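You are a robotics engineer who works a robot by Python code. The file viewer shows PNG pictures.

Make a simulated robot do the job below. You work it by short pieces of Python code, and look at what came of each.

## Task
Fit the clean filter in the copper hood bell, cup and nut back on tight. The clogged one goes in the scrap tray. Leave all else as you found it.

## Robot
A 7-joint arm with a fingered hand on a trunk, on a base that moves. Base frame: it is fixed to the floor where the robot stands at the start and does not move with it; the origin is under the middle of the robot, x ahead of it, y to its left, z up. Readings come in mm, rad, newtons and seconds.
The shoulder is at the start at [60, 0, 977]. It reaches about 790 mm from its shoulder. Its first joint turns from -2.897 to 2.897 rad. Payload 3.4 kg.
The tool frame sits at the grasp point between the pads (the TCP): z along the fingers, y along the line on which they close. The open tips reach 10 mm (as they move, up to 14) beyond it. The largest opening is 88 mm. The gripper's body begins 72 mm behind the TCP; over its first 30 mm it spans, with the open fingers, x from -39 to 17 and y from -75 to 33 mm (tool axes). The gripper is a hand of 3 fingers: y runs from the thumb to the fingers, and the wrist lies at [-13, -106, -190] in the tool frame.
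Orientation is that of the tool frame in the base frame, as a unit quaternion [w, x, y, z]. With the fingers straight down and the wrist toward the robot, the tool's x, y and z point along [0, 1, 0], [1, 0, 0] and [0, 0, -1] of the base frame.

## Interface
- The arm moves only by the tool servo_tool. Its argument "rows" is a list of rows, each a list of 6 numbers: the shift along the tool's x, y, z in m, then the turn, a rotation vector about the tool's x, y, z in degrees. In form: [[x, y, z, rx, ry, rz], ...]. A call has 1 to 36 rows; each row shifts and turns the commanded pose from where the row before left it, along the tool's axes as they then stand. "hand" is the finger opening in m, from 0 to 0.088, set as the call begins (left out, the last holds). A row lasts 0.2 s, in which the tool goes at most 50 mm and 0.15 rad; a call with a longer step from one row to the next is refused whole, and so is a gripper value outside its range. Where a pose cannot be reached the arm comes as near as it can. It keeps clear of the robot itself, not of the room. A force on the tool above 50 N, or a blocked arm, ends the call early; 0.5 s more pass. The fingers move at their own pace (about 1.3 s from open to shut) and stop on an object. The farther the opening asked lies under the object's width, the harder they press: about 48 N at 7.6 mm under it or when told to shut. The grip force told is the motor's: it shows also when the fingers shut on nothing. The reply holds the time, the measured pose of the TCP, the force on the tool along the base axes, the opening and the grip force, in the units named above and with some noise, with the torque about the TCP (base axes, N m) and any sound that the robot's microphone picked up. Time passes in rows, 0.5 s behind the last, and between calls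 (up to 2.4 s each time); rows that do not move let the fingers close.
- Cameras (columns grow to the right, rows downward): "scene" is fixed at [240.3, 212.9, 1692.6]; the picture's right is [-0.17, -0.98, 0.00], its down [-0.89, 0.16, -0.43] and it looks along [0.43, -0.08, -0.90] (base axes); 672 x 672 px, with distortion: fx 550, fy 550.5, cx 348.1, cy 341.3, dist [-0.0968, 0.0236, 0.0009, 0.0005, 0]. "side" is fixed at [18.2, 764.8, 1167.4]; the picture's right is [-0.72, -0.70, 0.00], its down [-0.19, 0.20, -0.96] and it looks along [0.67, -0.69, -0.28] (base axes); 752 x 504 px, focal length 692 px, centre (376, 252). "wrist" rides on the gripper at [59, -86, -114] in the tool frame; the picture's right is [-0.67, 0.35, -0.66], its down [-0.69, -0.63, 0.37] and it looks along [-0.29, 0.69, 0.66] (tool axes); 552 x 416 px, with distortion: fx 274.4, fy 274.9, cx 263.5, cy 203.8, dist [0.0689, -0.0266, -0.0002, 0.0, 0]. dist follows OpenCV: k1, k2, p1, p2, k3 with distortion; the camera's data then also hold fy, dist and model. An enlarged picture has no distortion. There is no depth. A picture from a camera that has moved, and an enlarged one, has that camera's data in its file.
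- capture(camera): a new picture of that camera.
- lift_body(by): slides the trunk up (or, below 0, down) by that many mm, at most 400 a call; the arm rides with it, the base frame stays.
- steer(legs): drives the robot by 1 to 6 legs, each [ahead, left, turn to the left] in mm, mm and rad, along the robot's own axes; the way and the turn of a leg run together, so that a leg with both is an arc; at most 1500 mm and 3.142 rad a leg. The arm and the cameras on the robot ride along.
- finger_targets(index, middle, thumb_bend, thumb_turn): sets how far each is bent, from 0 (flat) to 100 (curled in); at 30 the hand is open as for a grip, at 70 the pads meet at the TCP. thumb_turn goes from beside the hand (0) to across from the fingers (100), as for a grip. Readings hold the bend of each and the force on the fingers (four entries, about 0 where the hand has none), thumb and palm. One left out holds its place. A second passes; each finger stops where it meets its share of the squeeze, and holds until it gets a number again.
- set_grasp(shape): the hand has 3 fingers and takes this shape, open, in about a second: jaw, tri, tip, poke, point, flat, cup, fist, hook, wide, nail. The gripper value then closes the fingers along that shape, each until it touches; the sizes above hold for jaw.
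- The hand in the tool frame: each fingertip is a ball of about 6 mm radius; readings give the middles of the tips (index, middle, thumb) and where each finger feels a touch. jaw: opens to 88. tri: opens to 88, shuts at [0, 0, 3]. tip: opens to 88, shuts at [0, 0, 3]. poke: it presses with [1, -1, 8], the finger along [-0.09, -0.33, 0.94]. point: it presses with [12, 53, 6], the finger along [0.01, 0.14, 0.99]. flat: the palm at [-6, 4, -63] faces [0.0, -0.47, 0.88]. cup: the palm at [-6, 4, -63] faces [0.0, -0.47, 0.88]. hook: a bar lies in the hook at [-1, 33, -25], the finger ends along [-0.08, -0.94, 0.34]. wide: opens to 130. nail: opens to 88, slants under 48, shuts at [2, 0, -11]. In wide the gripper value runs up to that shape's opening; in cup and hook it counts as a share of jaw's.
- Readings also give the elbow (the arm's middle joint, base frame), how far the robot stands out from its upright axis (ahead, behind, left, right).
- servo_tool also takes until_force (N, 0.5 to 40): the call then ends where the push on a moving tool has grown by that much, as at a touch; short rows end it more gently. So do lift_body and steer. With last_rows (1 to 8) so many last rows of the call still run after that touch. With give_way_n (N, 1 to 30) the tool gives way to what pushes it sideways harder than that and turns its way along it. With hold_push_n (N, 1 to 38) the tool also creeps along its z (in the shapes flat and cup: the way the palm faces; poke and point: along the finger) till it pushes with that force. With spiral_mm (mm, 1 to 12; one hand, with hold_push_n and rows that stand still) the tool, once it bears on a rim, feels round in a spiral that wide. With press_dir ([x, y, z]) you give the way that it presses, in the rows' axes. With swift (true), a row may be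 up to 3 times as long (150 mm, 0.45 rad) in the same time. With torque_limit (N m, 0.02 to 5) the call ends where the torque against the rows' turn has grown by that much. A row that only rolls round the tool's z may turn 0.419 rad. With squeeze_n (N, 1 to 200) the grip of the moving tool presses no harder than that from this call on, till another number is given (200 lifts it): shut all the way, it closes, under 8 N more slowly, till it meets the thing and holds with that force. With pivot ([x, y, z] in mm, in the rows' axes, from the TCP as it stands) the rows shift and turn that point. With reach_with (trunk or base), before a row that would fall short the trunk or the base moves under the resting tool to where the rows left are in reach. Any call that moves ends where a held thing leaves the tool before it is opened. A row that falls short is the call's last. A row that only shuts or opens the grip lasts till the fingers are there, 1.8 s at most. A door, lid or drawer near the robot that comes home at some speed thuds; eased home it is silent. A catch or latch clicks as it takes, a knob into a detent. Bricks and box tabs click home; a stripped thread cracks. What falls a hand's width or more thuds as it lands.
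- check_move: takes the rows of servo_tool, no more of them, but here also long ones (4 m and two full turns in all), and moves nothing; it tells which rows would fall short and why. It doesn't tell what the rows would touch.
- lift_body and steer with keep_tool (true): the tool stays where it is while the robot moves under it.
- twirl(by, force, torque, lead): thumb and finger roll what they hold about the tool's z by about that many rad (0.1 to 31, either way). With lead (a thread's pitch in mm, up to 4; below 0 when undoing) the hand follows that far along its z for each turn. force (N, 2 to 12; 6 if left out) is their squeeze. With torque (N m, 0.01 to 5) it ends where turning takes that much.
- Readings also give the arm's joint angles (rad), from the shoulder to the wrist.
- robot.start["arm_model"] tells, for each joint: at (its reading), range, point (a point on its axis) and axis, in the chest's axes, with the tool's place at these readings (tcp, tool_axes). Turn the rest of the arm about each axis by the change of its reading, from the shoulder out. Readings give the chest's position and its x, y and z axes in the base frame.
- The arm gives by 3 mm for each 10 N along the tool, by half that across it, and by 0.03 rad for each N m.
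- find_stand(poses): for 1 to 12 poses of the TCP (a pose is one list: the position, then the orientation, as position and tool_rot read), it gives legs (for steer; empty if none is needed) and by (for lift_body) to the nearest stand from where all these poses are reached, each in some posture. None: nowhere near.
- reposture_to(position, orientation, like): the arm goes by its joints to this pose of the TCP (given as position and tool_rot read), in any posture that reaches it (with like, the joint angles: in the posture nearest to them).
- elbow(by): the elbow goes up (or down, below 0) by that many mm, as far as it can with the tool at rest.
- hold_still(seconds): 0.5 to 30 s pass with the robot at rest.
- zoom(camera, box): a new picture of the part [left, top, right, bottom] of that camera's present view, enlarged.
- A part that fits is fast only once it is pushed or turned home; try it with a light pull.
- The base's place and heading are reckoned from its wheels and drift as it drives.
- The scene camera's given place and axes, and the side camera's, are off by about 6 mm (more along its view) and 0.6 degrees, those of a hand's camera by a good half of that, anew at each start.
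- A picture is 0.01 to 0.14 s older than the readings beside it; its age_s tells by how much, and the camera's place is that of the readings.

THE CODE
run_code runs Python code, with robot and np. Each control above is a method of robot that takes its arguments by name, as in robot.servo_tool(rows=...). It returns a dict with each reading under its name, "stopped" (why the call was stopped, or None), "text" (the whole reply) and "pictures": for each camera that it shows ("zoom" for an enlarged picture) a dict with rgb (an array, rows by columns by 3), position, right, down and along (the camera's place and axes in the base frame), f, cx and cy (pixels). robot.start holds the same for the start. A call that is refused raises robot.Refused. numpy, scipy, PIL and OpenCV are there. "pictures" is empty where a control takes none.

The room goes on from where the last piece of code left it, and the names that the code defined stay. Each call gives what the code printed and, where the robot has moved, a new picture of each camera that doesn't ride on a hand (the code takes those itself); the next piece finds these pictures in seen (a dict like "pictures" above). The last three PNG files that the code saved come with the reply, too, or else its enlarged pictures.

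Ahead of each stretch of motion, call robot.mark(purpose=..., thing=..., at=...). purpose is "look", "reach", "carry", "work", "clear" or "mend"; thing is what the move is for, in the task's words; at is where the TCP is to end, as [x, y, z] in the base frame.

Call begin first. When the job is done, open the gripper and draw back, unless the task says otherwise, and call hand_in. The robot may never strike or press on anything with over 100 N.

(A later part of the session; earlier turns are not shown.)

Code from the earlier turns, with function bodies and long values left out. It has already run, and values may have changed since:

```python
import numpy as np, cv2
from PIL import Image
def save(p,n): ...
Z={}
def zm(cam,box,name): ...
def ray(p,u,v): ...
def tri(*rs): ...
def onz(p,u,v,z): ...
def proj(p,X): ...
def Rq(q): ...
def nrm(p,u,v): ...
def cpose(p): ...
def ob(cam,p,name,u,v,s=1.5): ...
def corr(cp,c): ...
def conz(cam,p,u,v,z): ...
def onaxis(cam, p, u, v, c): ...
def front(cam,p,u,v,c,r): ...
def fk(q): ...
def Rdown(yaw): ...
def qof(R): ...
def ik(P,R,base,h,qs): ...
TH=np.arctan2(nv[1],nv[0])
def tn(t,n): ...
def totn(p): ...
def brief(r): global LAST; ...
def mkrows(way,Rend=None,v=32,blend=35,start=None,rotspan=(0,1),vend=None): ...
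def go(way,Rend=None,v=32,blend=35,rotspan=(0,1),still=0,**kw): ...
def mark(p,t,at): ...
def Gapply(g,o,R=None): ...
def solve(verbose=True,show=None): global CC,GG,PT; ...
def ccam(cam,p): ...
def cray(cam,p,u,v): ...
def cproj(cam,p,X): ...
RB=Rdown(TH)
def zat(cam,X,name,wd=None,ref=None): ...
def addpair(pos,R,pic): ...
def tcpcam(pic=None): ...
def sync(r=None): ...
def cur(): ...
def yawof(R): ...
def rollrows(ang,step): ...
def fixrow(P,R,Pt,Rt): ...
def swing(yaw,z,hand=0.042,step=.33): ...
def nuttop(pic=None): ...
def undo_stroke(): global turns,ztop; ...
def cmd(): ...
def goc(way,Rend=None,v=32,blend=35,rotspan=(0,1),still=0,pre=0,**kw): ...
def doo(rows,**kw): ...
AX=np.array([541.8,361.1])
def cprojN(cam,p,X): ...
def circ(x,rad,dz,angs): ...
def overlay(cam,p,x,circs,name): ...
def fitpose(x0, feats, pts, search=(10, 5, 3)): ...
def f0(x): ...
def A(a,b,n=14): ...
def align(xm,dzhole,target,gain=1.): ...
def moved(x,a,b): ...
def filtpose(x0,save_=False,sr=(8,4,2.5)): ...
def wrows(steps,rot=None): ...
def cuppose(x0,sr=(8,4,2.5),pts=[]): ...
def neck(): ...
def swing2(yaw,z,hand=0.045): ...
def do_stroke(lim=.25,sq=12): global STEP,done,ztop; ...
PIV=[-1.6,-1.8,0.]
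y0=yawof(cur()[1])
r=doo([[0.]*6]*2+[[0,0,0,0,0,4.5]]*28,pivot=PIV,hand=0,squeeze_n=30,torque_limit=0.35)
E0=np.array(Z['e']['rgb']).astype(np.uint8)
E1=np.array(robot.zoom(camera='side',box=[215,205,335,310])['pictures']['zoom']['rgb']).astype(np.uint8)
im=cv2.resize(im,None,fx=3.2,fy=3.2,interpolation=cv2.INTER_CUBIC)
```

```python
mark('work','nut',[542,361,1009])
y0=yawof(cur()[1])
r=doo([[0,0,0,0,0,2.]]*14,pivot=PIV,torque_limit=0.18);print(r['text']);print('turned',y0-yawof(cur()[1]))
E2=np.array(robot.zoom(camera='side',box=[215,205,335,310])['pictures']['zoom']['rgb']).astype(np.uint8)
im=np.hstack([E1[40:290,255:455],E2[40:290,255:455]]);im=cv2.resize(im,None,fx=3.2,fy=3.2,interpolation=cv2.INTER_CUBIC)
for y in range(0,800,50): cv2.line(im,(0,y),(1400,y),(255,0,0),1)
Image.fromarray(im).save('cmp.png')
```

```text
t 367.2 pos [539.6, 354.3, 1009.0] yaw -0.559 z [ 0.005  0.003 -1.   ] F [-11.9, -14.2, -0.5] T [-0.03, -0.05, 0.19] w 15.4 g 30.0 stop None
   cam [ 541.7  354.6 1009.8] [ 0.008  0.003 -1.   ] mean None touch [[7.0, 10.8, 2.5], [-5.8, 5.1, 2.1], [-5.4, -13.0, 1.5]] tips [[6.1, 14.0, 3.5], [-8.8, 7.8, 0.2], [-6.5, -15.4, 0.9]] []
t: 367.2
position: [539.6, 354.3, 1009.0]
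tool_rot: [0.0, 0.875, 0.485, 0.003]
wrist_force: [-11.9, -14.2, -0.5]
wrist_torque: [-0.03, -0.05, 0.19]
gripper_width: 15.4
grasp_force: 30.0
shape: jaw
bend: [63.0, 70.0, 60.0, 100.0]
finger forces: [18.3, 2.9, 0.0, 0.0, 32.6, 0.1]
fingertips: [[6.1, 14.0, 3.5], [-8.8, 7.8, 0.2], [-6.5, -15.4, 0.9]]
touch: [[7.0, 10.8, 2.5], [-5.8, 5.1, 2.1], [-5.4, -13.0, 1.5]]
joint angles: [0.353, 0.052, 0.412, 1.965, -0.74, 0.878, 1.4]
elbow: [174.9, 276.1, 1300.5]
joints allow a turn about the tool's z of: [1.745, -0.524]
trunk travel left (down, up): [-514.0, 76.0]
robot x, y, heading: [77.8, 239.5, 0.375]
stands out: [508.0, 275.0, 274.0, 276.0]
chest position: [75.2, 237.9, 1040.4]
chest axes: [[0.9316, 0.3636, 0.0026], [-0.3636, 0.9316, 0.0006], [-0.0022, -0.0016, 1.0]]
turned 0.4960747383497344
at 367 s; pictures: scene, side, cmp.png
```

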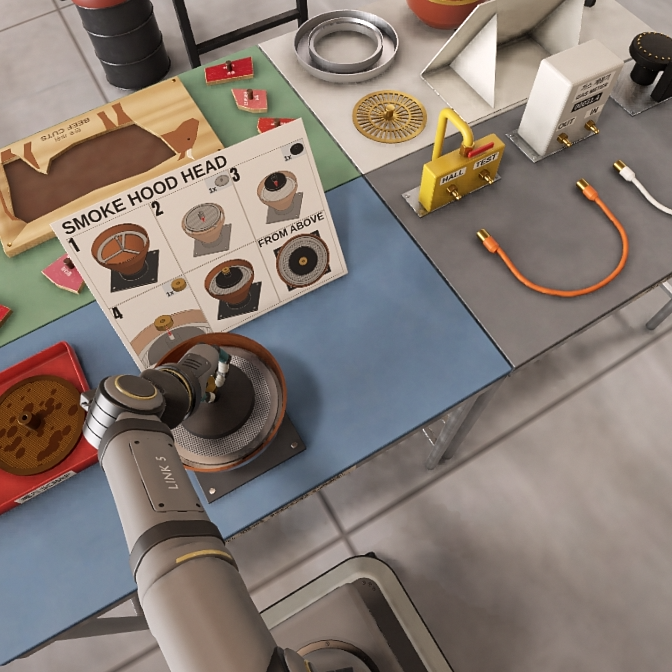

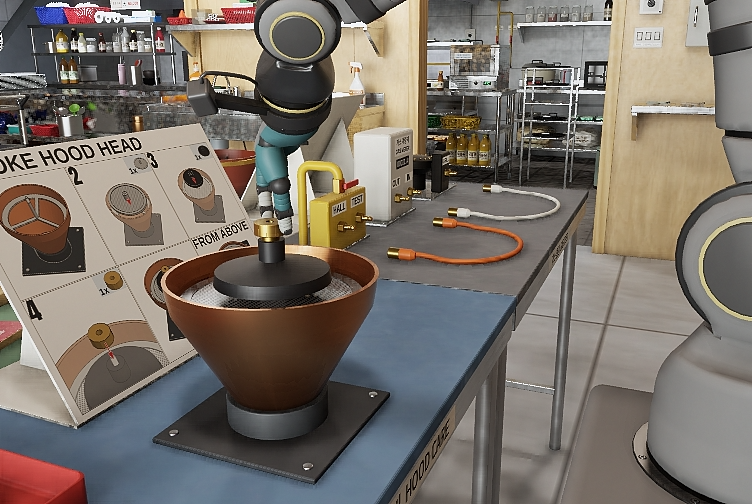

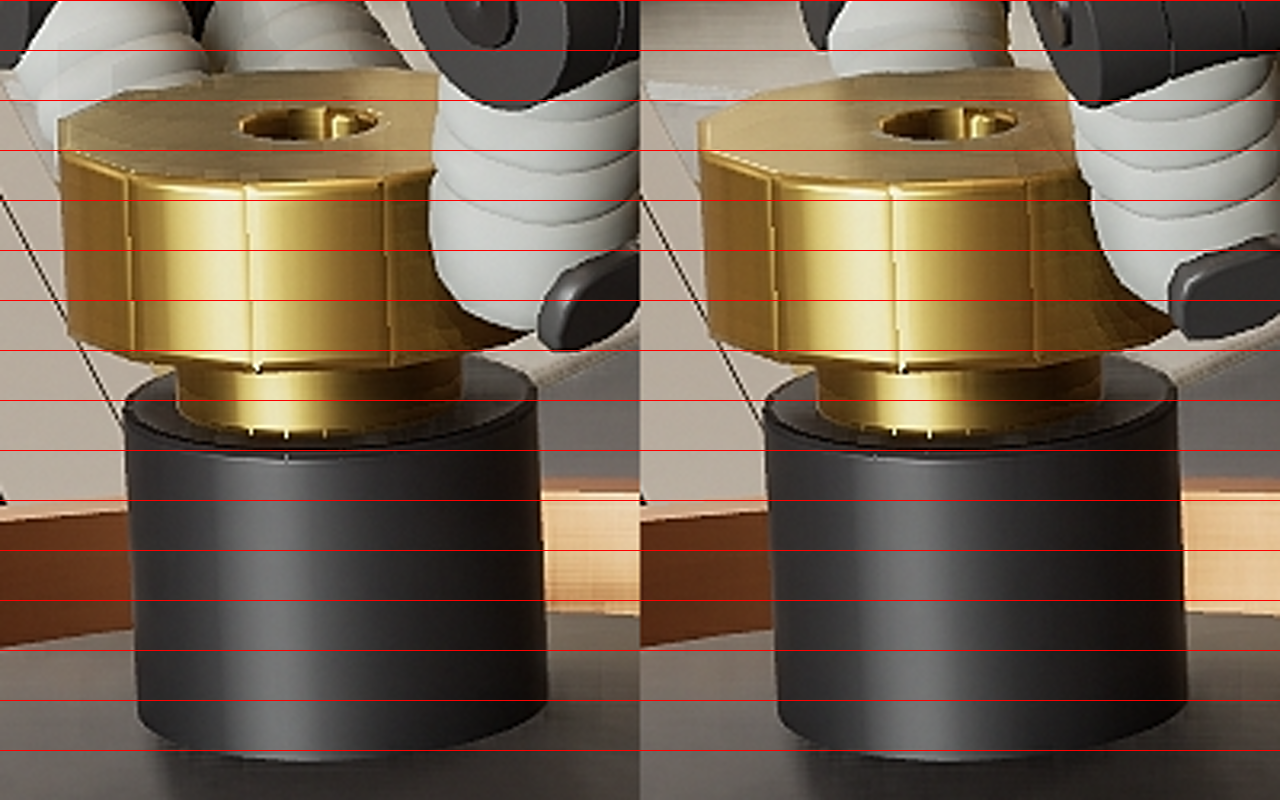

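```python
END=np.r_[tn(10,520),1090]
mark('clear','nut',END)
P,R=cmd()
rows=[[0.]*6]*2+mkrows([[*P[:2],1075],END],RB,v=26,blend=35,start=(P,R),rotspan=(.2,1))
r=doo(rows,hand=0.07);print(r['text'])
E3=np.array(zm('side',[215,205,335,310],'e3')['rgb']).astype(np.uint8)
zm('scene',[0,310,320,630],'a');zm('scene',[125,320,315,510],'b')
im=np.hstack([E0[40:290,255:455],E3[40:290,255:455]]);im=cv2.resize(im,None,fx=3.2,fy=3.2,interpolation=cv2.INTER_CUBIC)
for y in range(0,800,50): cv2.line(im,(0,y),(1400,y),(255,0,0),1)
Image.fromarray(im).save('cmp.png')
```

```text
t 373.1 pos [480.4, 197.1, 1089.8] yaw 0.37 z [-0.006  0.009 -1.   ] F [0.0, -1.0, -0.1] T [-0.01, 0.01, -0.01] w 68.6 g 0.1 stop None
   cam [ 481.7  196.1 1088.9] [-0.004  0.009 -1.   ] mean None touch None tips [[5.3, 41.6, 2.6], [-9.1, 40.2, 3.8], [-0.4, -41.9, 2.3]] []
t: 373.1
position: [480.4, 197.1, 1089.8]
tool_rot: [-0.005, 0.565, 0.825, 0.002]
wrist_force: [0.0, -1.0, -0.1]
wrist_torque: [-0.01, 0.01, -0.01]
gripper_width: 68.6
grasp_force: 0.1
shape: jaw
bend: [38.0, 39.0, 40.0, 98.0]
finger forces: [0.1, 0.0, 0.0, 0.1, 0.0, 0.1]
fingertips: [[5.3, 41.6, 2.6], [-9.1, 40.2, 3.8], [-0.4, -41.9, 2.3]]
joint angles: [0.192, -0.291, -0.504, 2.0, 0.34, 0.925, -0.848]
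elbow: [93.3, 236.2, 1298.9]
joints allow a turn about the tool's z of: [2.793, -1.571]
trunk travel left (down, up): [-514.0, 76.0]
robot x, y, heading: [77.9, 239.5, 0.375]
stands out: [422.0, 275.0, 274.0, 276.0]
chest position: [76.3, 239.3, 1041.2]
chest axes: [[0.9316, 0.3636, 0.0007], [-0.3636, 0.9316, -0.0003], [-0.0008, 0.0, 1.0]]
at 373 s; pictures: scene, side, a.png, b.png, cmp.png
```

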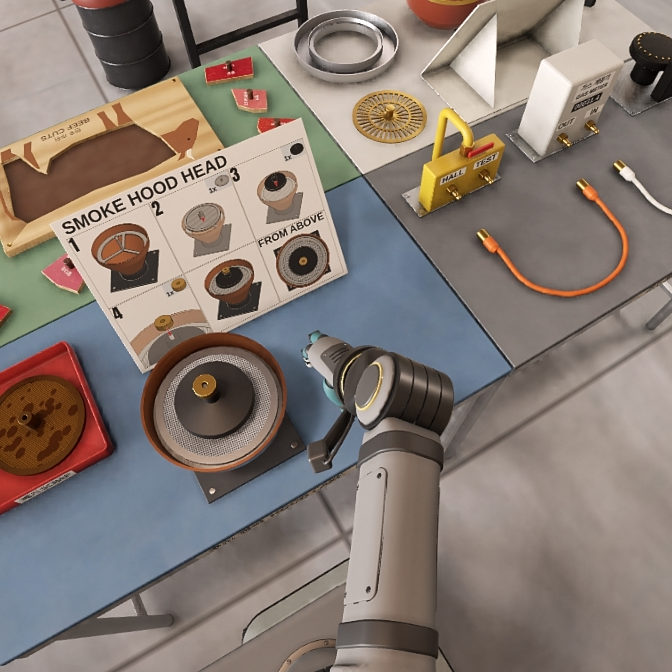

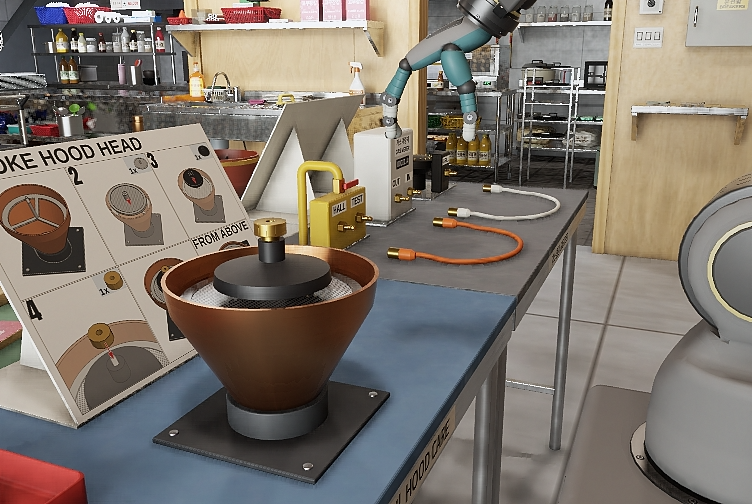

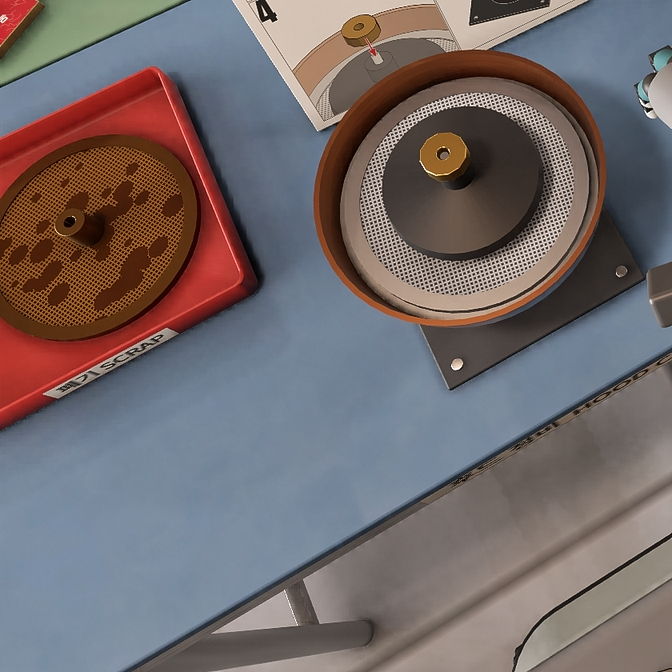

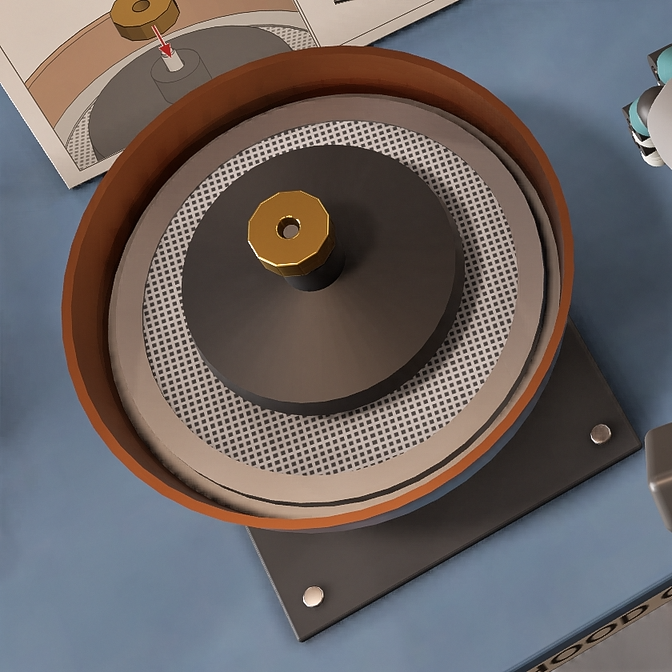

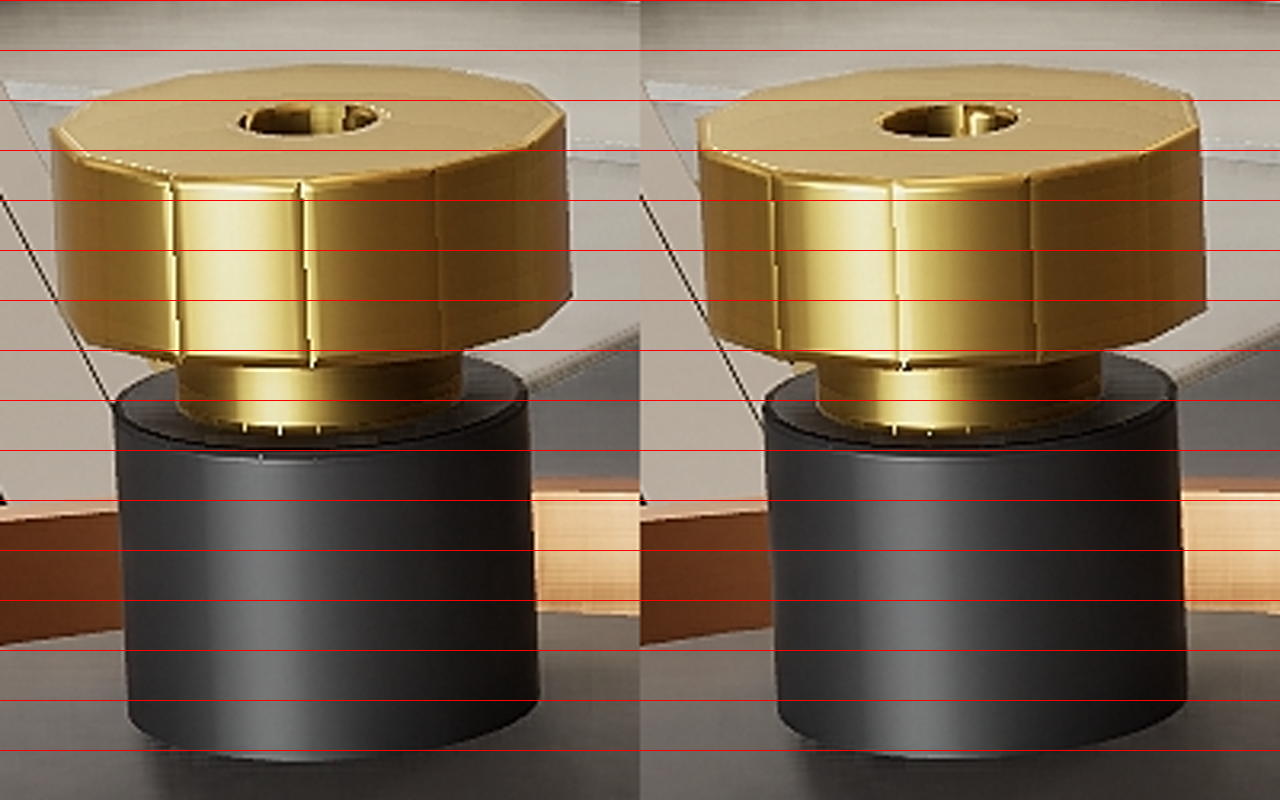

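Request:
hand_in()

```text
Handed in.
```

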